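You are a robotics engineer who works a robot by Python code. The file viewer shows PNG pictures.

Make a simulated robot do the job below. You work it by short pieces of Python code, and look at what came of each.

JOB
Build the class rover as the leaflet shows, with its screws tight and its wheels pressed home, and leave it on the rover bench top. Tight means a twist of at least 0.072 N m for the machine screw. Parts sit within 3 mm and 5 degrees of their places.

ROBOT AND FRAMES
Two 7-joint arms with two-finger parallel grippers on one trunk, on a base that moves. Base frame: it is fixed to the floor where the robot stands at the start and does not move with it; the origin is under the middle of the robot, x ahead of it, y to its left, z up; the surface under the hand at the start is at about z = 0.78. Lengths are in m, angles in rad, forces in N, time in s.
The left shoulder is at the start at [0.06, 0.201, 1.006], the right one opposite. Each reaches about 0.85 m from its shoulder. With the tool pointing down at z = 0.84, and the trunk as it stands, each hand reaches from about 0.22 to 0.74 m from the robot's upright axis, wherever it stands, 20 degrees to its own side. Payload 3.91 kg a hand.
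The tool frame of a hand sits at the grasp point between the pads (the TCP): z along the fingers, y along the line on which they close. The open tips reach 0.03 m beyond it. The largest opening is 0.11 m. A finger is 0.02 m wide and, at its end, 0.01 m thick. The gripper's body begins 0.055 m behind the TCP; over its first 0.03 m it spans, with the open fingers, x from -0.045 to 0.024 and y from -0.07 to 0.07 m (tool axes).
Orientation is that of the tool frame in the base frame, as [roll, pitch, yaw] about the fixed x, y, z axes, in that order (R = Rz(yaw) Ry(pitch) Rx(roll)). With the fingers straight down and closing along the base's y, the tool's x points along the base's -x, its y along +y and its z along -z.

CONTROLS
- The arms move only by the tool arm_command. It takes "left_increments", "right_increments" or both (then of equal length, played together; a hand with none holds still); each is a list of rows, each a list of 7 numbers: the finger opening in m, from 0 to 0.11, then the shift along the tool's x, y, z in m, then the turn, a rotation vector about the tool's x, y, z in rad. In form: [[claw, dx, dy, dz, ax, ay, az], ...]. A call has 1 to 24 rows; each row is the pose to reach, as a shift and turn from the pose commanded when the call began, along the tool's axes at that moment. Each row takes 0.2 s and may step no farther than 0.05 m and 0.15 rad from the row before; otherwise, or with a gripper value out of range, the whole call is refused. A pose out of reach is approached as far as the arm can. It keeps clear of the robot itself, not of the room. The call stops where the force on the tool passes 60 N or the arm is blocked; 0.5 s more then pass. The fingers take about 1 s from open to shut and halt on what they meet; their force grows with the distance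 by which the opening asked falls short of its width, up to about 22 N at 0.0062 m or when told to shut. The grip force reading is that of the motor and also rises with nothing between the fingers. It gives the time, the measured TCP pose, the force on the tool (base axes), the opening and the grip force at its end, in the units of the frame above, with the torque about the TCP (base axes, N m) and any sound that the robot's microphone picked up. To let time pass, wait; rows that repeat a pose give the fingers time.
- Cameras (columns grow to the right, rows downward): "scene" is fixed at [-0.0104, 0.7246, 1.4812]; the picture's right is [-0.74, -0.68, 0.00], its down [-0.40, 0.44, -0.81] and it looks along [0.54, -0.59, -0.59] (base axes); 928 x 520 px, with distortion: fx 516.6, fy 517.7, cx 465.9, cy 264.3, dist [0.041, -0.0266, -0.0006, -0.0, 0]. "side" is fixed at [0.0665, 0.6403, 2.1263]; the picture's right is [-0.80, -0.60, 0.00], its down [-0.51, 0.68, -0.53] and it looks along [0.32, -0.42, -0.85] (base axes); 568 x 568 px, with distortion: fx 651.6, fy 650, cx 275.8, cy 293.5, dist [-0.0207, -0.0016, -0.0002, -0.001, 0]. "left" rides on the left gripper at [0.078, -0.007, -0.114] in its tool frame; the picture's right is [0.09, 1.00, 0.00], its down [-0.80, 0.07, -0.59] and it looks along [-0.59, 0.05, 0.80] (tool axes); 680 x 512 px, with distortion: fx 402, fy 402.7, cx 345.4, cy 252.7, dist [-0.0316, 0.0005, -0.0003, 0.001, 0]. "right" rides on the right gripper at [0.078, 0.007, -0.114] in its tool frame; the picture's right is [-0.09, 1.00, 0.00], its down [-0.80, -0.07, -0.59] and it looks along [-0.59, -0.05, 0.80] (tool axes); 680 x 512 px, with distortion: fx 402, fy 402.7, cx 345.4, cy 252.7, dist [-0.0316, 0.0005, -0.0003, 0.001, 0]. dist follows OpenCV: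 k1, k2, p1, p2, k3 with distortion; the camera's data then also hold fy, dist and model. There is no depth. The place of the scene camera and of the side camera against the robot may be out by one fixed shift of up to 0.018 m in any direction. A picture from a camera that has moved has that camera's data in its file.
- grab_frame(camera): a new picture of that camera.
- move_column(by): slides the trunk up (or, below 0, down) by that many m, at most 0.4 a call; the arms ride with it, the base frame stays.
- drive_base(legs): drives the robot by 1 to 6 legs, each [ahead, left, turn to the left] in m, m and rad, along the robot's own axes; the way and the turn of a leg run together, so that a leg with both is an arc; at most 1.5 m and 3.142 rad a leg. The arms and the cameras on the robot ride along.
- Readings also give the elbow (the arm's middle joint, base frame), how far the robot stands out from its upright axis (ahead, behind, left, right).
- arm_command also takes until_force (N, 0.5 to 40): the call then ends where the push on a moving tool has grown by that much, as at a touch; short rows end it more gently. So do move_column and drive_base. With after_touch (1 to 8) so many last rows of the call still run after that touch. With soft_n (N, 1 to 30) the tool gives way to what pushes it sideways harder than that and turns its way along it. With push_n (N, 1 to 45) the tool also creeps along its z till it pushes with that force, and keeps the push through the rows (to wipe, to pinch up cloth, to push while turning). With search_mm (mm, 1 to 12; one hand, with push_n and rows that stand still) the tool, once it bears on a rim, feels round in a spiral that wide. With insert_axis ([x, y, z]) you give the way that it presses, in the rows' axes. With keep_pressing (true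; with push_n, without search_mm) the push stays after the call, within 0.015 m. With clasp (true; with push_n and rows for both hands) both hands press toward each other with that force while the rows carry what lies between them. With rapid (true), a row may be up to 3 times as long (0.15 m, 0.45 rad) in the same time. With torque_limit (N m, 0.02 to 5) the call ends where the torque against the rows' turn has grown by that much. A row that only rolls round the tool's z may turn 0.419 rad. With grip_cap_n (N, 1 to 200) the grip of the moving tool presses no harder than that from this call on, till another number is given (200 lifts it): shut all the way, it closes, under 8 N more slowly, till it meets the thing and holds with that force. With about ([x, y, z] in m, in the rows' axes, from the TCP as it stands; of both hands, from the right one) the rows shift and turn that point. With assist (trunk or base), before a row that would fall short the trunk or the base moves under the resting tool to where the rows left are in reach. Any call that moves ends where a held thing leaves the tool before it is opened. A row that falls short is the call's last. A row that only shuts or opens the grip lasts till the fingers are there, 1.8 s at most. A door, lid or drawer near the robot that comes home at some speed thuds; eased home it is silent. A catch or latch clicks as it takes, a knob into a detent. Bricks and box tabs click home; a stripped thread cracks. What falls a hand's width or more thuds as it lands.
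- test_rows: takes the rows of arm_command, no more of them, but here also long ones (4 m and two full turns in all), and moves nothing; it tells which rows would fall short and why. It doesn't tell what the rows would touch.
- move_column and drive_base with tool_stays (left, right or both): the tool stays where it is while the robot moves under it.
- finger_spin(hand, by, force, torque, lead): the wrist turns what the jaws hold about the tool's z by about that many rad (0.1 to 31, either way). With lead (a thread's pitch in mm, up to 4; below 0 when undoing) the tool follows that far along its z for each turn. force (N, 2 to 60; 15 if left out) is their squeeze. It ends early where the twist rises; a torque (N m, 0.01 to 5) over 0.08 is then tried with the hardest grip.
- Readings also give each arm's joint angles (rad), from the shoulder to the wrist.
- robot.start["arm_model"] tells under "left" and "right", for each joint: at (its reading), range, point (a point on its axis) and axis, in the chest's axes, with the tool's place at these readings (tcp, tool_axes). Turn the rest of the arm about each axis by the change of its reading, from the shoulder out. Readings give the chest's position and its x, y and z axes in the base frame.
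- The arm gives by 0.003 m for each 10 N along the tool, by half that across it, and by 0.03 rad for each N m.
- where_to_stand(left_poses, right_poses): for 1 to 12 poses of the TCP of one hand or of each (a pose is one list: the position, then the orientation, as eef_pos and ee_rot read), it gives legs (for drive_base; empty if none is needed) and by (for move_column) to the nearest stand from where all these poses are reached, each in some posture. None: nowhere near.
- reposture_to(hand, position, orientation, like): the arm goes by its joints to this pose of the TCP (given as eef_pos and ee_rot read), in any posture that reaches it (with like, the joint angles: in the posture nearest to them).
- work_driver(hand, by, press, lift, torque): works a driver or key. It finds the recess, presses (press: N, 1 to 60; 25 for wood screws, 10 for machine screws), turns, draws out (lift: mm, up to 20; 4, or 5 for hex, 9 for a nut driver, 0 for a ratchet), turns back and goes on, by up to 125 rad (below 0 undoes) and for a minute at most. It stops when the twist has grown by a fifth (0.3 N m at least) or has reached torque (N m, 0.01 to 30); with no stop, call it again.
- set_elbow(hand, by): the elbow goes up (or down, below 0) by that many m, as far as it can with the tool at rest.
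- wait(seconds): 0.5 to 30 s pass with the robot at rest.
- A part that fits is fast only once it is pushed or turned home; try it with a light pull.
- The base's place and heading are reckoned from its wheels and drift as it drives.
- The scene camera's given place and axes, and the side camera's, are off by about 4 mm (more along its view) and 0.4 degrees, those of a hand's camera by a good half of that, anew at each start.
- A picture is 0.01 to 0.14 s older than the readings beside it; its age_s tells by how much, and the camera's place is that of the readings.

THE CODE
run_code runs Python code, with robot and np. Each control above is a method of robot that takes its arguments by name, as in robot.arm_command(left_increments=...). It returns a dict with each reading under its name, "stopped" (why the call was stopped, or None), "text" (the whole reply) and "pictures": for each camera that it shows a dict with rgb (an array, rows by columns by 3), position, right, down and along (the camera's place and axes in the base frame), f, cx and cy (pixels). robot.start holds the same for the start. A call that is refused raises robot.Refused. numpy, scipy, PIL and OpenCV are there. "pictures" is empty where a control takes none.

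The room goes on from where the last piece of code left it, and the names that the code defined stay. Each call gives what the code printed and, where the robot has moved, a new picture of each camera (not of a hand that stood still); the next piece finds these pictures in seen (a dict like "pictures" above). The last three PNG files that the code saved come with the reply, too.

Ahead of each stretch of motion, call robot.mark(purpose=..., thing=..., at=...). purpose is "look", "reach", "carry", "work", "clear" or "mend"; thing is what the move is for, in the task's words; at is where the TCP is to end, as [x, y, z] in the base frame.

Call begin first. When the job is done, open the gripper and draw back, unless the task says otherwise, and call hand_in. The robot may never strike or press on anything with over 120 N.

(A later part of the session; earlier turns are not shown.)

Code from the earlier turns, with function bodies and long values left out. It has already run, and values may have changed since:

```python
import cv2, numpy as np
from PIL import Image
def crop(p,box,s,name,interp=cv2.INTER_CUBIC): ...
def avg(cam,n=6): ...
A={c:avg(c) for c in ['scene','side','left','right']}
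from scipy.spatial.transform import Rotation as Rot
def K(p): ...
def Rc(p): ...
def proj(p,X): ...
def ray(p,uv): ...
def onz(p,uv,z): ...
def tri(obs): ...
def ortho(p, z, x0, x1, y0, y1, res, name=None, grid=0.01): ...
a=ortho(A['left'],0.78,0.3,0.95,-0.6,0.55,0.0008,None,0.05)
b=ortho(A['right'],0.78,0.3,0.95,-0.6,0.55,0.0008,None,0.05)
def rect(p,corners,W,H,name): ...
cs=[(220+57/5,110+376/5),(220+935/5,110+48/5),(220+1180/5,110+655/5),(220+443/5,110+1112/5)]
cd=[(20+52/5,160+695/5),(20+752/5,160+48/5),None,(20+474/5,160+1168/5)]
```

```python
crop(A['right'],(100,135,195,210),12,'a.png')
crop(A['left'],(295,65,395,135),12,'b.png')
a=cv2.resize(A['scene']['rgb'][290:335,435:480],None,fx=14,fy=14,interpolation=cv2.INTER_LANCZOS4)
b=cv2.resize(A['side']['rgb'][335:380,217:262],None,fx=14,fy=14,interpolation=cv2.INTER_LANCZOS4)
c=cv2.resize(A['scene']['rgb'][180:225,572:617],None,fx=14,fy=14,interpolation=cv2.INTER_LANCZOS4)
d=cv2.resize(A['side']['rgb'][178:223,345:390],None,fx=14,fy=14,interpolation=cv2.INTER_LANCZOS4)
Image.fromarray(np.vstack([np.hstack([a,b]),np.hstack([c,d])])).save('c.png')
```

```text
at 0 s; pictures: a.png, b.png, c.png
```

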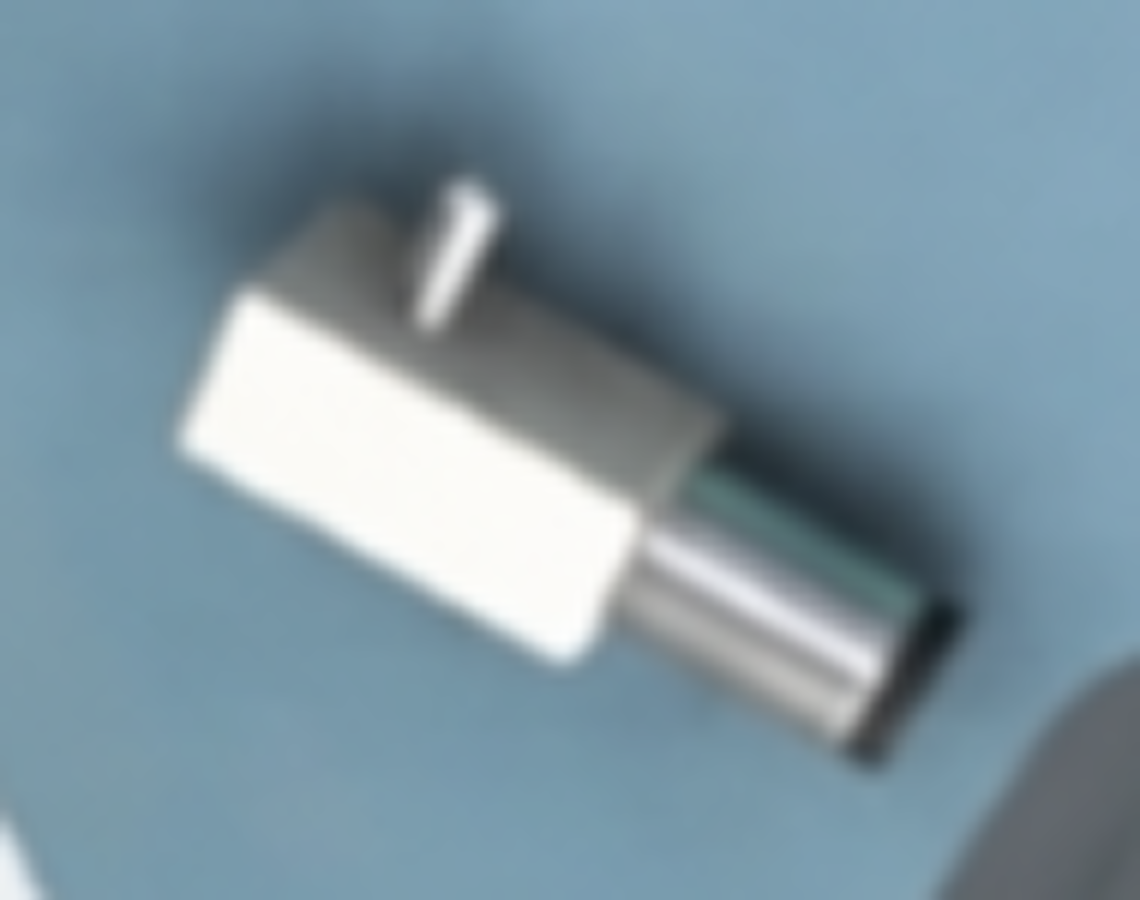

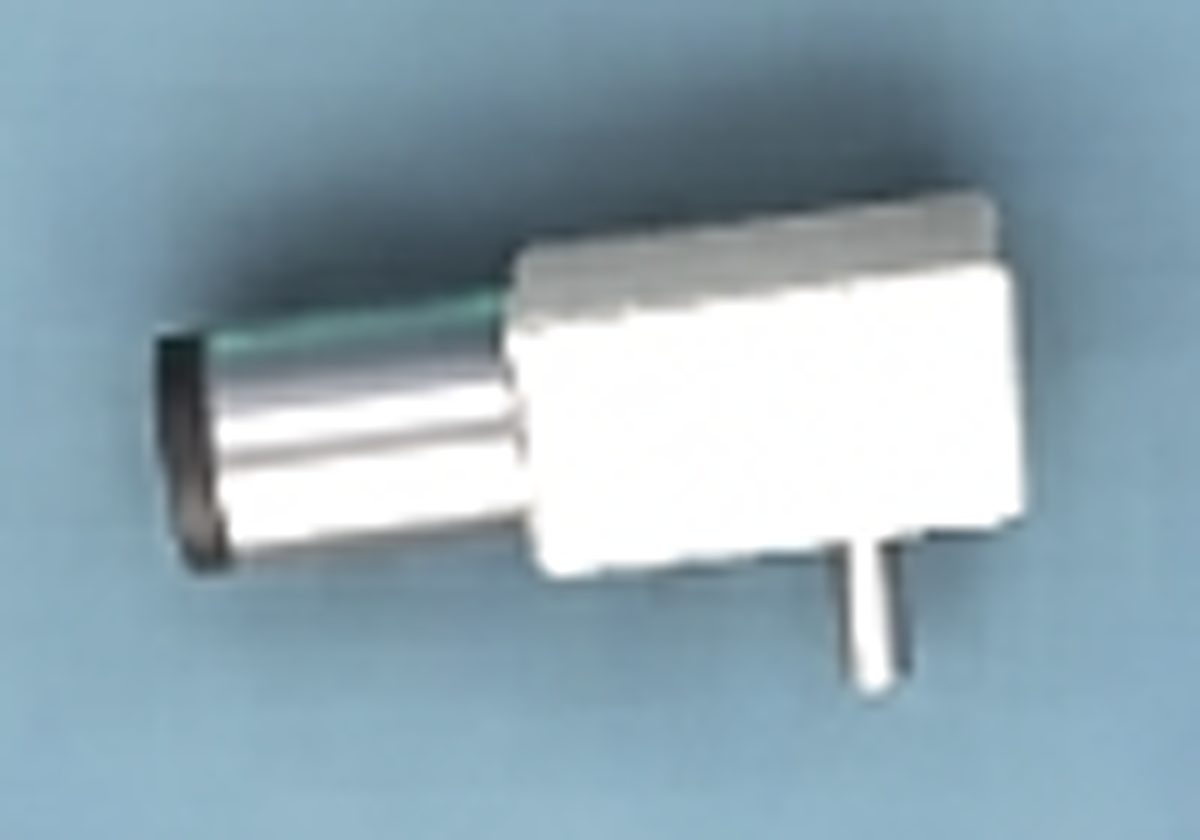

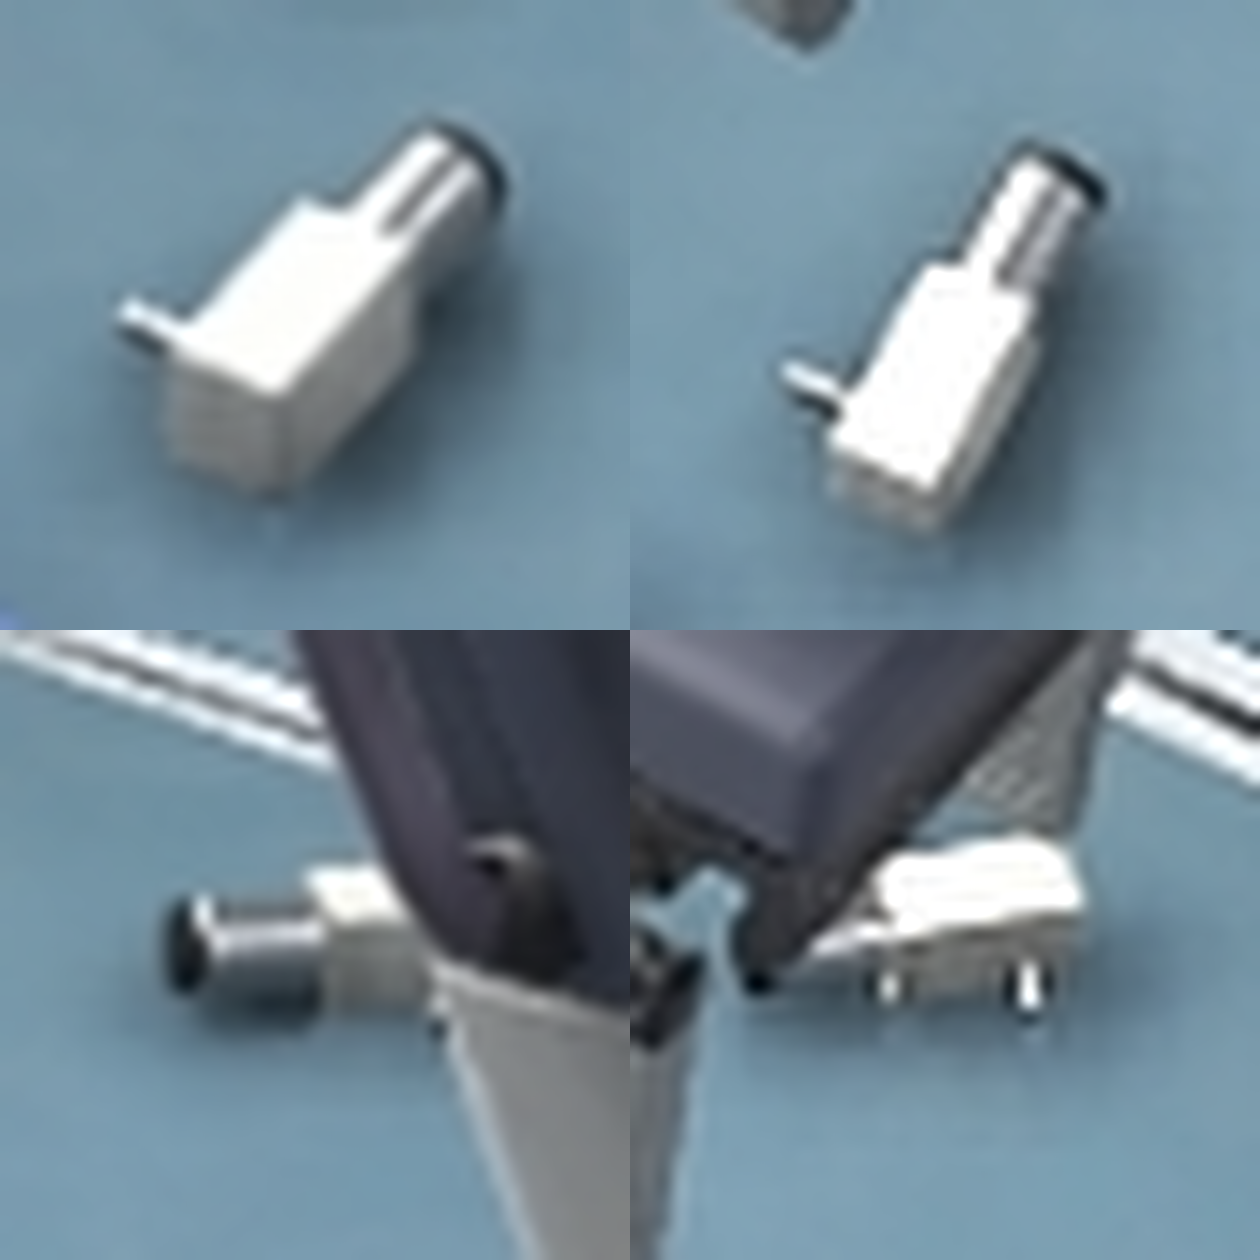

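```python
def zoom(p,box,s,name=None,pts=None,lines=None,gamma=1.0):
    im=p['rgb']; x0,y0,x1,y1=box
    M=np.array([[s,0,-x0*s],[0,s,-y0*s]],float)   # zoomed = (u-x0)*s
    c=cv2.warpAffine(im,M,((x1-x0)*s,(y1-y0)*s),flags=cv2.INTER_CUBIC)
    if gamma!=1: c=(255*(c/255.)**gamma).astype(np.uint8)
    c=np.ascontiguousarray(c)
    if lines is not None:
        for L in lines:
            uv=(proj(p,L)-[x0,y0])*s
            cv2.polylines(c,[np.round(uv*16).astype(np.int32)],False,(255,0,0),1,cv2.LINE_AA,4)
    if pts is not None:
        for uv in (proj(p,pts)-[x0,y0])*s:
            cv2.drawMarker(c,(int(round(uv[0])),int(round(uv[1]))),(255,0,255),cv2.MARKER_CROSS,10,1)
    if name: Image.fromarray(c).save(name)
    return c
zoom(A['left'],(0,20,280,250),5,'a.png')
zoom(A['right'],(400,55,680,285),5,'b.png')
```

```text
at 0 s; pictures: a.png, b.png
```

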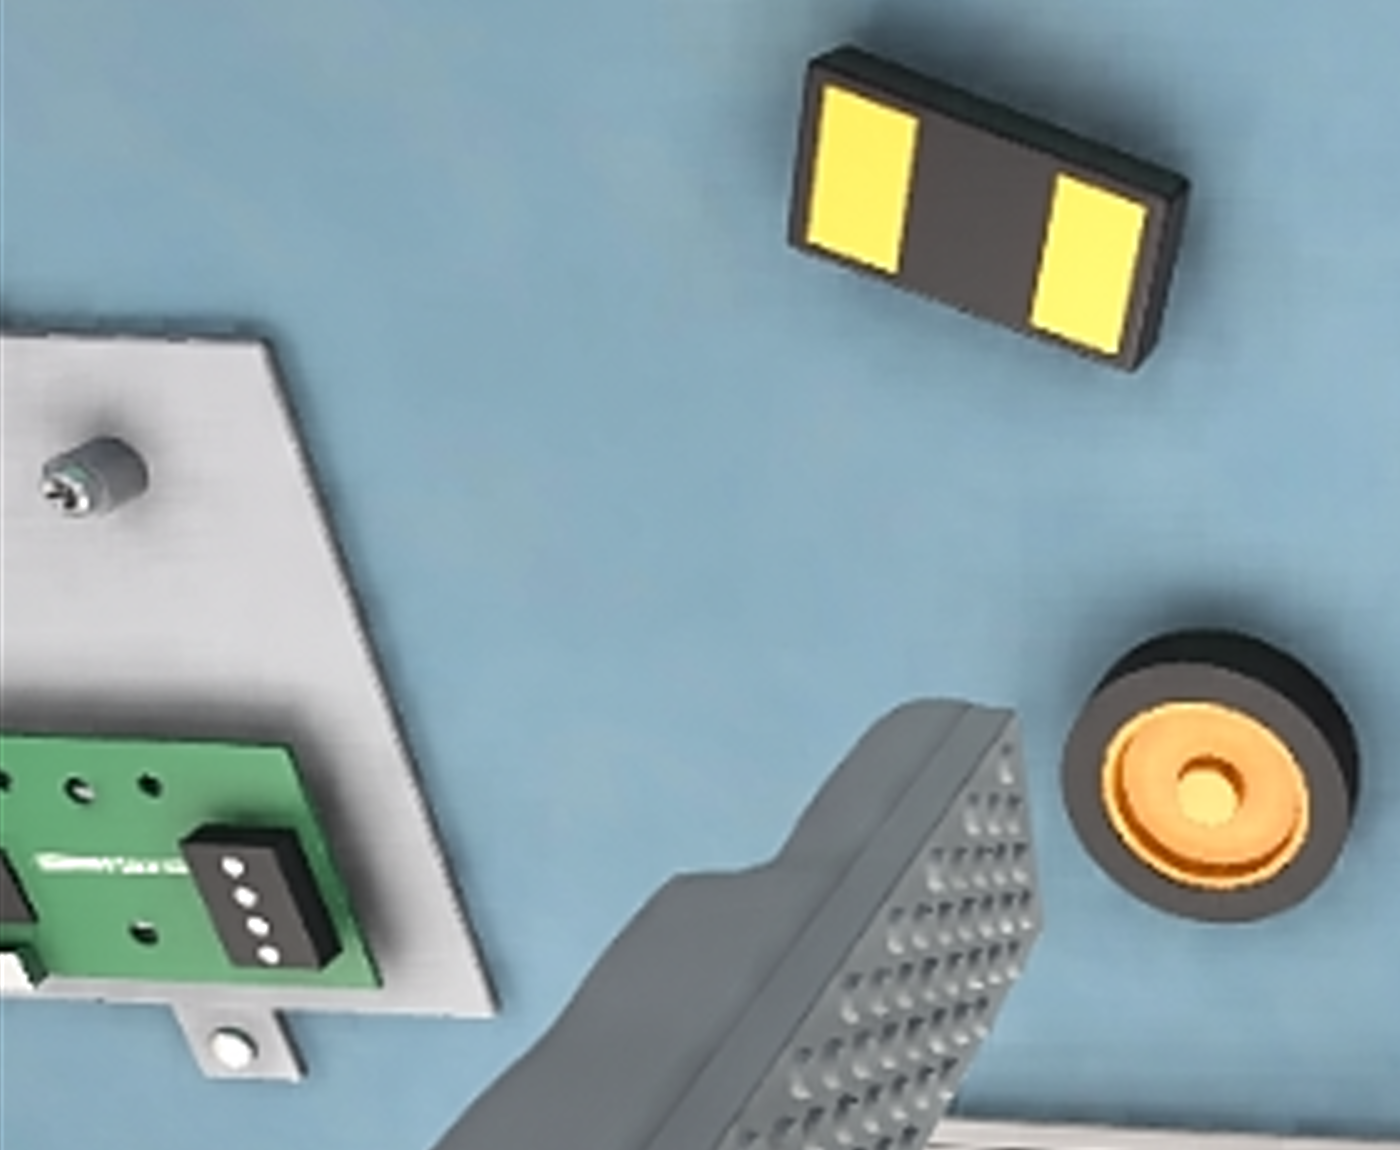

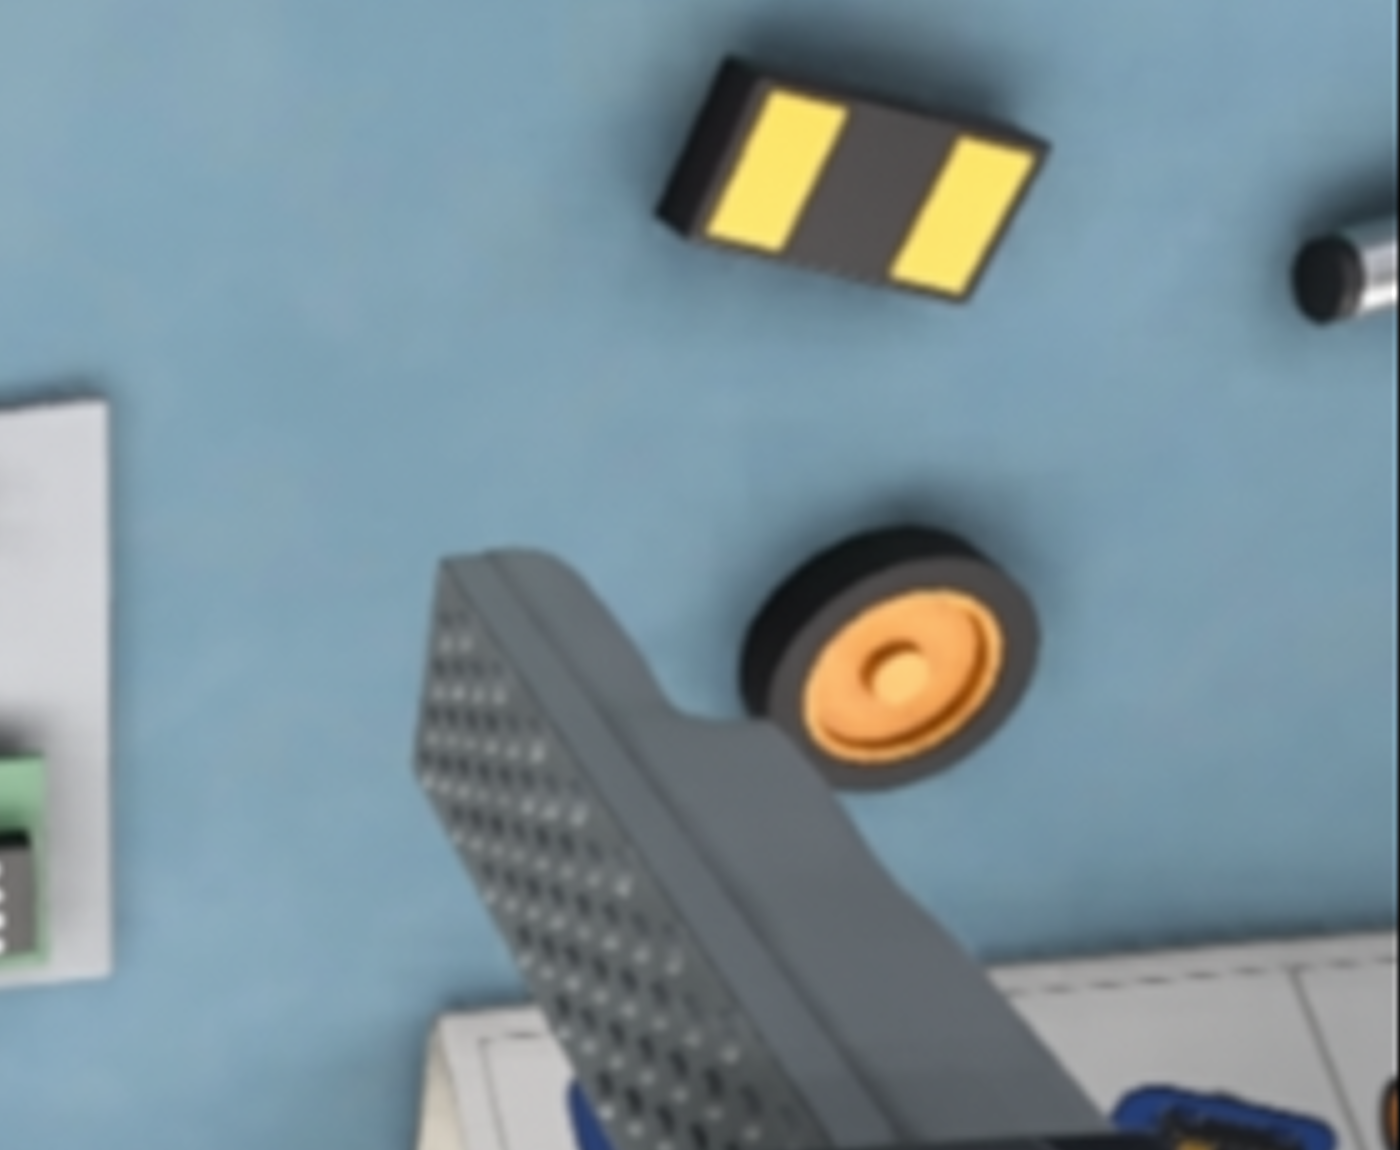

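```python
def zp(box,s,X,Y): return (box[0]+X/s,box[1]+Y/s)
bl=(0,20);br=(400,55)
L=lambda X,Y:(A['left'],zp(bl,5,X,Y)); R=lambda X,Y:(A['right'],zp(br,5,X,Y))
R2=lambda X,Y:(A['right'],(280+(X+.5)/6-.5,110+(Y+.5)/6-.5))
SC=lambda X,Y:(A['scene'],(340+(X+.5)/5-.5,170+(Y+.5)/5-.5))
SD=lambda X,Y:(A['side'],(140+(X+.5)/4-.5,140+(Y+.5)/4-.5))
L2=lambda X,Y:(A['left'],(400+(X+.5)/6-.5,50+(Y+.5)/6-.5))
F={'b1':[L(825,85),R(769,90)],'b2':[L(918,119),R(848,108)],'b3':[L(898,274),R(781,251)],'b4':[L(806,240),R(706,234)],
'b5':[L(1058,173),R(959,138)],'b6':[L(1147,208),R(1035,154)],'b7':[L(1117,355),R(963,295)],'b8':[L(1031,321),R(890,277)],
'hub':[L(1207,797),R(902,680)],'rack1':[L(263,343),R(107,402)],'rack2':[L(496,1015),R(109,974)],
'bolt':[L(233,1048),R2(552,918)],'brd1':[L(288,747),R2(774,580)],'brd2':[L(380,987),R2(780,828)],'scr':[L(63,494),R2(657,345)],
'h1':[L(80,790),R2(527,659)],'h2':[L(145,932),R2(541,805)],'p1':[L(150,784),R2(609,643)],'t1':[L(233,866),R2(711,716)],'t4':[L(269,956),R2(715,806)]}
for k,o in F.items(): print(k,*tri(o))
G={'hub':[SC(604,497)],'rack1':[SC(973,419),SD(660,553)],'rack2':[SC(728,305)],'bolt':[SC(789,243),SD(512,364)],'scr':[SC(979,338),SD(664,484)],
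'b1':[SC(880,528)],'b7':[SC(773,570)]}
for k,o in G.items():
    X=tri(F[k])[0]
    for p,uv in o:
        print(k,'scene' if p is A['scene'] else 'side',proj(p,X)[0]-uv)
    if len(o)==2: print('   ',tri(o)[0]-X)
zoom(A['scene'],(340,295,450,375),12,'a.png')
zoom(A['side'],(140,350,240,435),12,'b.png')
zoom(A['left'],(405,60,560,225),8,'c.png')
```

```text
b1 [ 0.4797 -0.0007  0.7968] [2.38, 2.38]
b2 [0.4838 0.0143 0.7973] [2.46, 2.46]
b3 [0.5092 0.0073 0.7972] [2.56, 2.56]
b4 [ 0.5047 -0.0079  0.7975] [2.59, 2.59]
b5 [0.4908 0.0368 0.7964] [2.63, 2.63]
b6 [0.4949 0.0517 0.7968] [2.41, 2.41]
b7 [0.5202 0.0446 0.7974] [2.79, 2.79]
b8 [0.5157 0.0297 0.7969] [2.82, 2.82]
hub [0.6067 0.0548 0.7949] [2.15, 2.15]
rack1 [ 0.5331 -0.1188  0.7845] [2.51, 2.51]
rack2 [ 0.6806 -0.1152  0.783 ] [1.59, 1.59]
bolt [ 0.6931 -0.1782  0.7858] [1.5, 1.5]
brd1 [ 0.6103 -0.1331  0.7947] [1.71, 1.71]
brd2 [ 0.6676 -0.1317  0.7944] [1.61, 1.61]
scr [ 0.5576 -0.1541  0.8021] [2.01, 2.01]
h1 [ 0.6227 -0.1799  0.796 ] [1.57, 1.57]
h2 [ 0.6567 -0.179   0.7957] [1.66, 1.66]
p1 [ 0.6203 -0.1643  0.7961] [1.74, 1.74]
t1 [ 0.6329 -0.1462  0.8048] [1.48, 1.48]
t4 [ 0.654  -0.1457  0.8049] [1.18, 1.18]
hub scene [4.6569 1.2408]
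rack1 scene [4.2793 0.2372]
rack1 side [ 5.6454 -1.6684]
    [0.0043 0.0149 0.0065]
rack2 scene [4.2009 1.0633]
bolt scene [4.2597 0.9762]
bolt side [ 5.5472 -1.0352]
    [0.0043 0.015  0.0079]
scr scene [4.127  0.0901]
scr side [ 5.1737 -2.7246]
    [0.0008 0.0191 0.0093]
b1 scene [10.8892  7.0278]
b7 scene [4.0873 0.1682]
at 0 s; pictures: a.png, b.png, c.png
```

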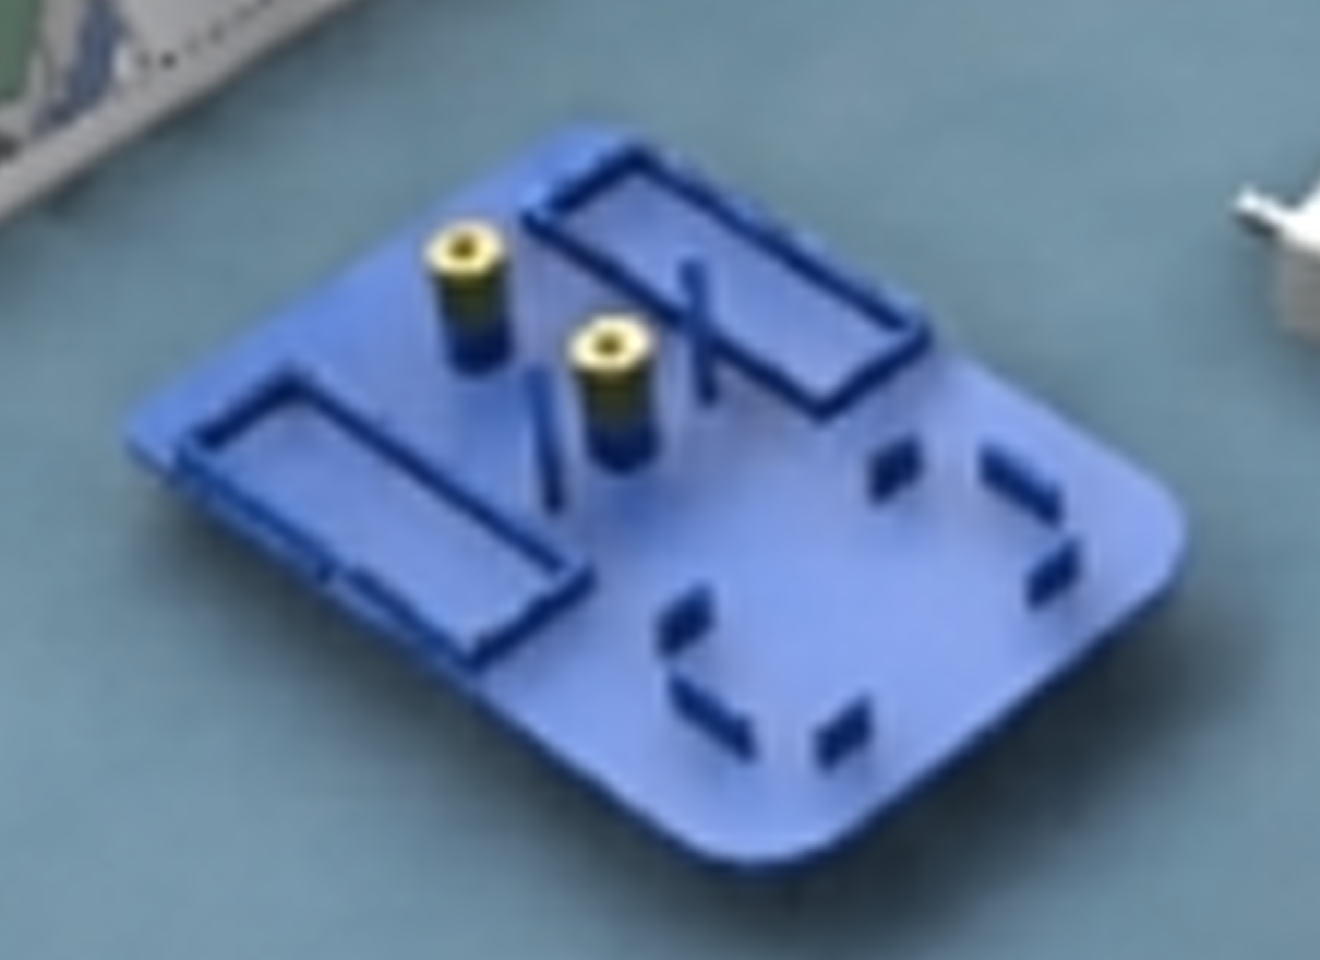

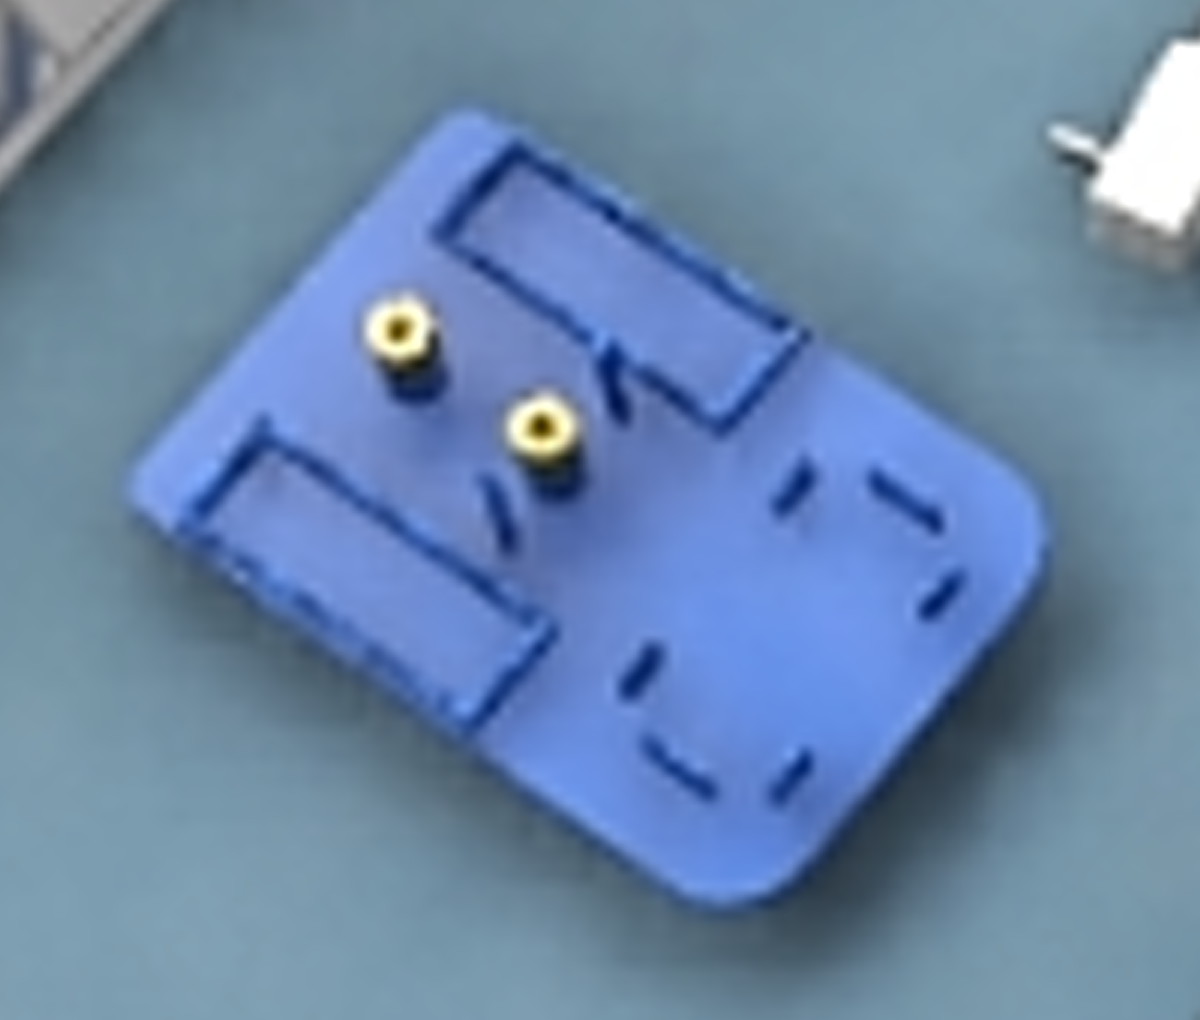

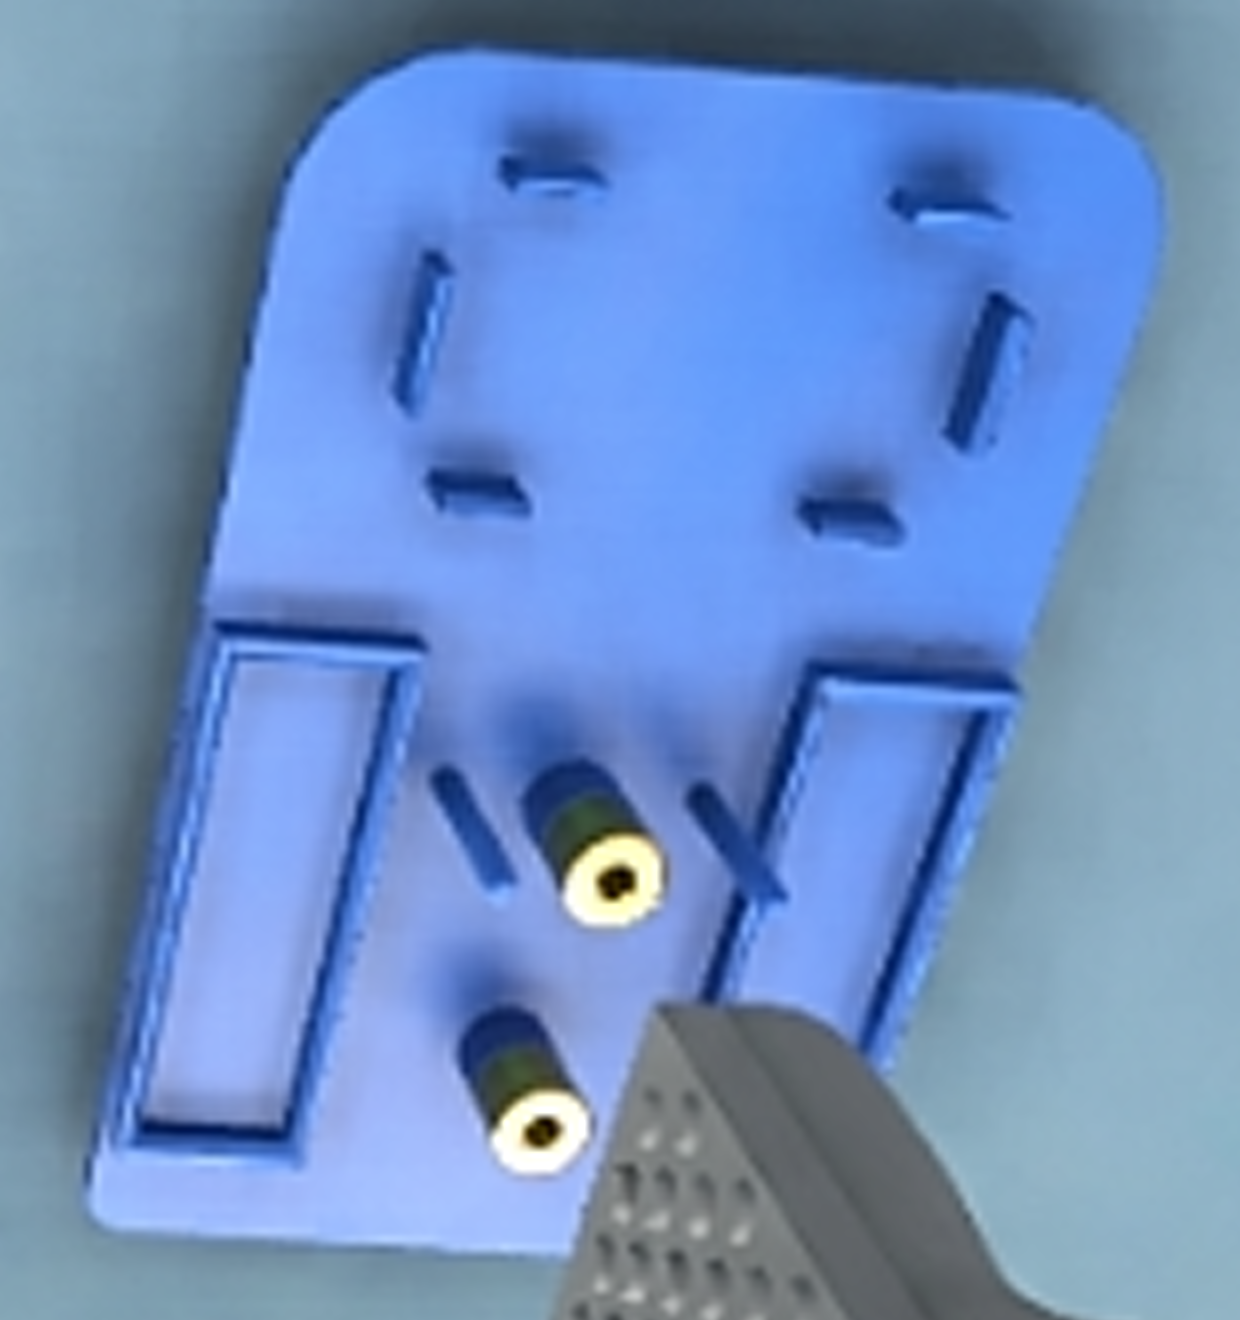

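```python
def Tof(r,h):
    T=np.eye(4);T[:3,:3]=Rot.from_euler('xyz',r[h+'_ee_rot']).as_matrix();T[:3,3]=r[h+'_eef_pos'];return T
def app(T,P): return (np.atleast_2d(P)@T[:3,:3].T+T[:3,3]).squeeze()
r0=robot.grab_frame(camera='left')
print([k for k in r0.keys()]); print(r0['text'])
for h in ['left','right']:
    T=Tof(robot.start,h); p=robot.start['pictures'][h]
    print(h,T[:3,:3].T@(p['position']-T[:3,3]),Rc(p)@T[:3,:3])
    print(repr(robot.start[h+'_eef_pos']),robot.start[h+'_ee_rot'],A[h]['position'])
    lines=[app(T,[[-.01,s*.055,-.03],[-.01,s*.055,.03],[.01,s*.055,.03],[.01,s*.055,-.03]]) for s in(1,-1)]
    a=zoom(A[h],(110,140,250,310),5,lines=lines,gamma=0.8);b=zoom(A[h],(460,140,600,310),5,lines=lines,gamma=0.8)
    Image.fromarray(np.hstack([a,b])).save(h+'.png')
```

```text
['stopped', 'text', 'taken', 'pictures']
taken
left [ 0.0777 -0.0077 -0.1145] [[ 0.0865  0.9962 -0.    ]
 [-0.801   0.0696 -0.5946]
 [-0.5923  0.0515  0.8041]]
[0.491, 0.1526, 1.0537] [3.141, -0.002, -3.141] [0.4135 0.1448 1.1684]
right [ 0.0767  0.0071 -0.1141] [[-0.0879  0.9961  0.0014]
 [-0.8014 -0.0699 -0.594 ]
 [-0.5916 -0.0533  0.8044]]
[0.4588, -0.1902, 1.0728] [3.141, -0.001, 3.14] [ 0.3822 -0.183   1.187 ]
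at 0 s; pictures: left.png, right.png
```

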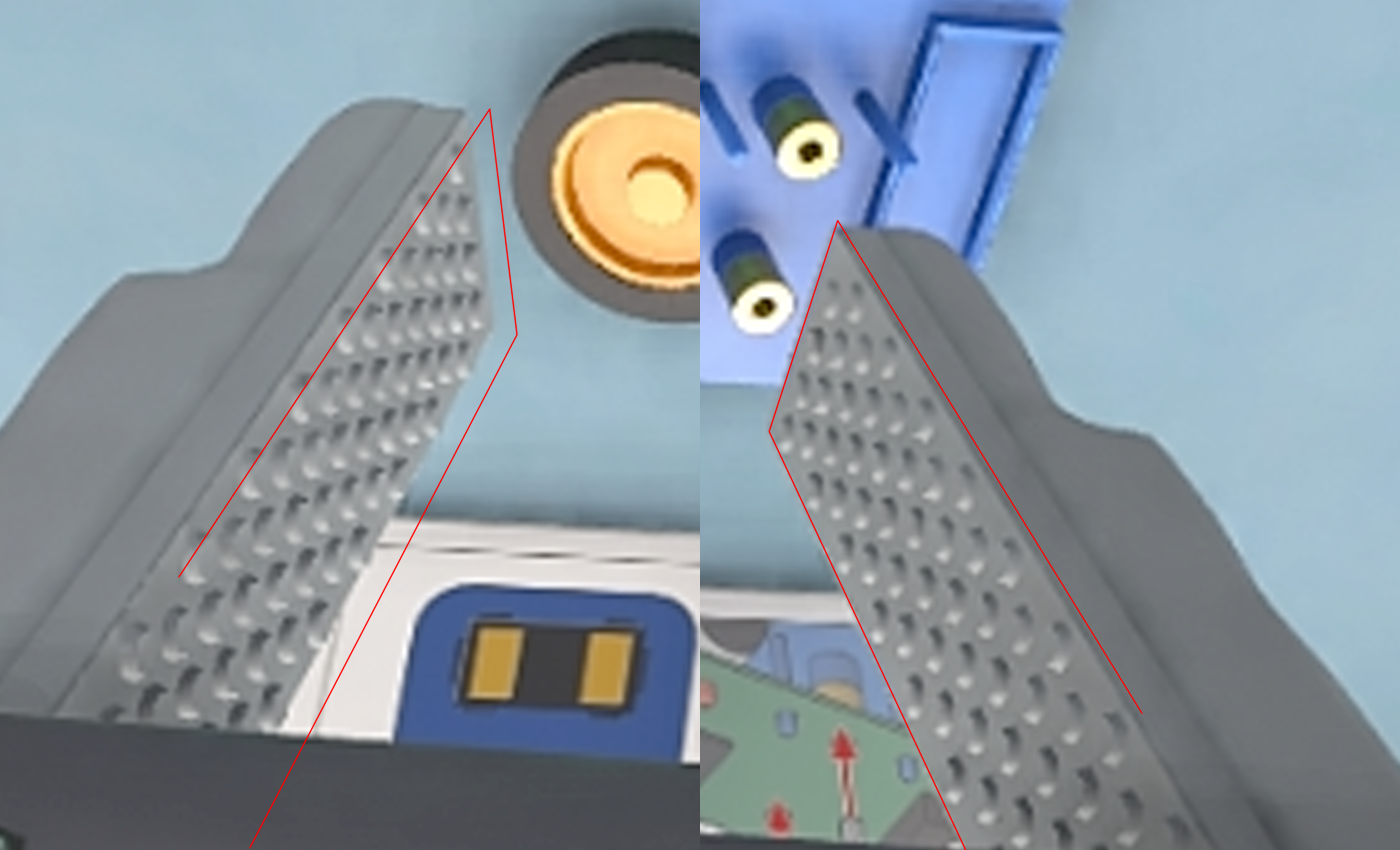

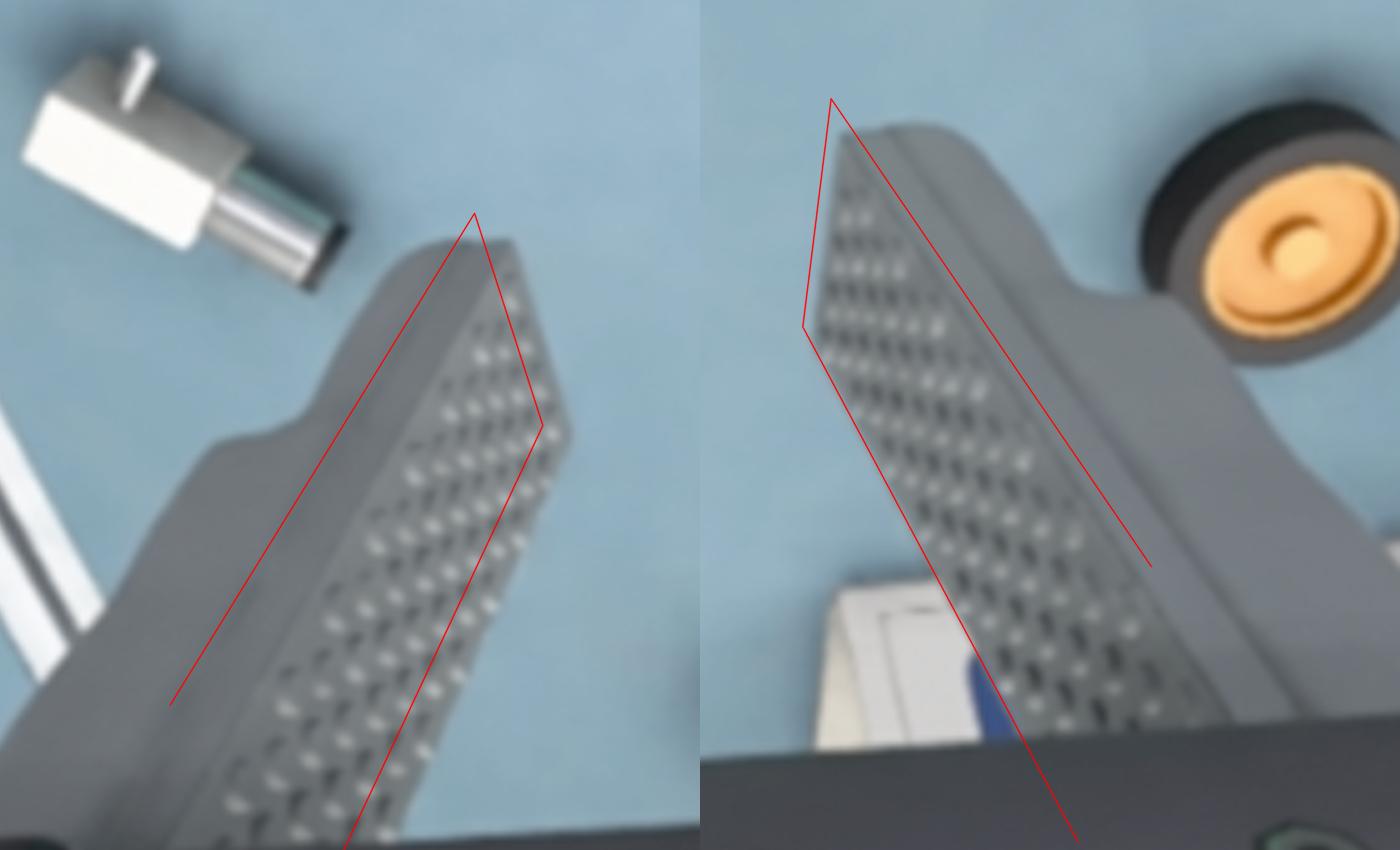

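```python
def patches(items,half=12,s=12,name='a.png',cols=4,gamma=1.0,stretch=False):
    out=[]
    for p,(u,v) in items:
        u0=int(round(u));v0=int(round(v))
        c=zoom(p,(u0-half,v0-half,u0+half,v0+half),s,gamma=gamma)
        if stretch:
            lo,hi=np.percentile(c,[0.5,99.5]); c=np.clip((c-lo)/(hi-lo)*255,0,255).astype(np.uint8)
        x=int(round((u-u0+half)*s));y=int(round((v-v0+half)*s))
        for dx,dy in[(1,0),(-1,0),(0,1),(0,-1)]:
            cv2.line(c,(x+4*dx,y+4*dy),(x+14*dx,y+14*dy),(255,0,0),1)
        cv2.putText(c,'%.1f %.1f'%(u,v),(2,12),0,0.45,(255,0,255),1)
        c[-1]=255;c[:,-1]=255
        out.append(c)
    while len(out)%cols: out.append(np.zeros_like(out[0]))
    Image.fromarray(np.vstack([np.hstack(out[i:i+cols]) for i in range(0,len(out),cols)])).save(name)
fc={'left':[(110+465/5,140+108/5),(110+491/5,140+328/5),(460+138/5,140+229/5),(460+70/5,140+430/5)],
    'right':[(110+513/5,140+240/5),(110+572/5,140+437/5),(460+142/5,140+133/5),(460+115/5,140+345/5)]}
gs={'left':[(100,314),(216,322),(491,339),(596,345)],'right':[(118,340),(217,335),(475,320),(584,313)]}
patches([(A[h],q) for h in fc for q in fc[h]],10,16,'a.png',stretch=True)
patches([(A[h],q) for h in gs for q in gs[h]],16,10,'b.png',stretch=True)
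```

```text
at 0 s; pictures: a.png, b.png
```

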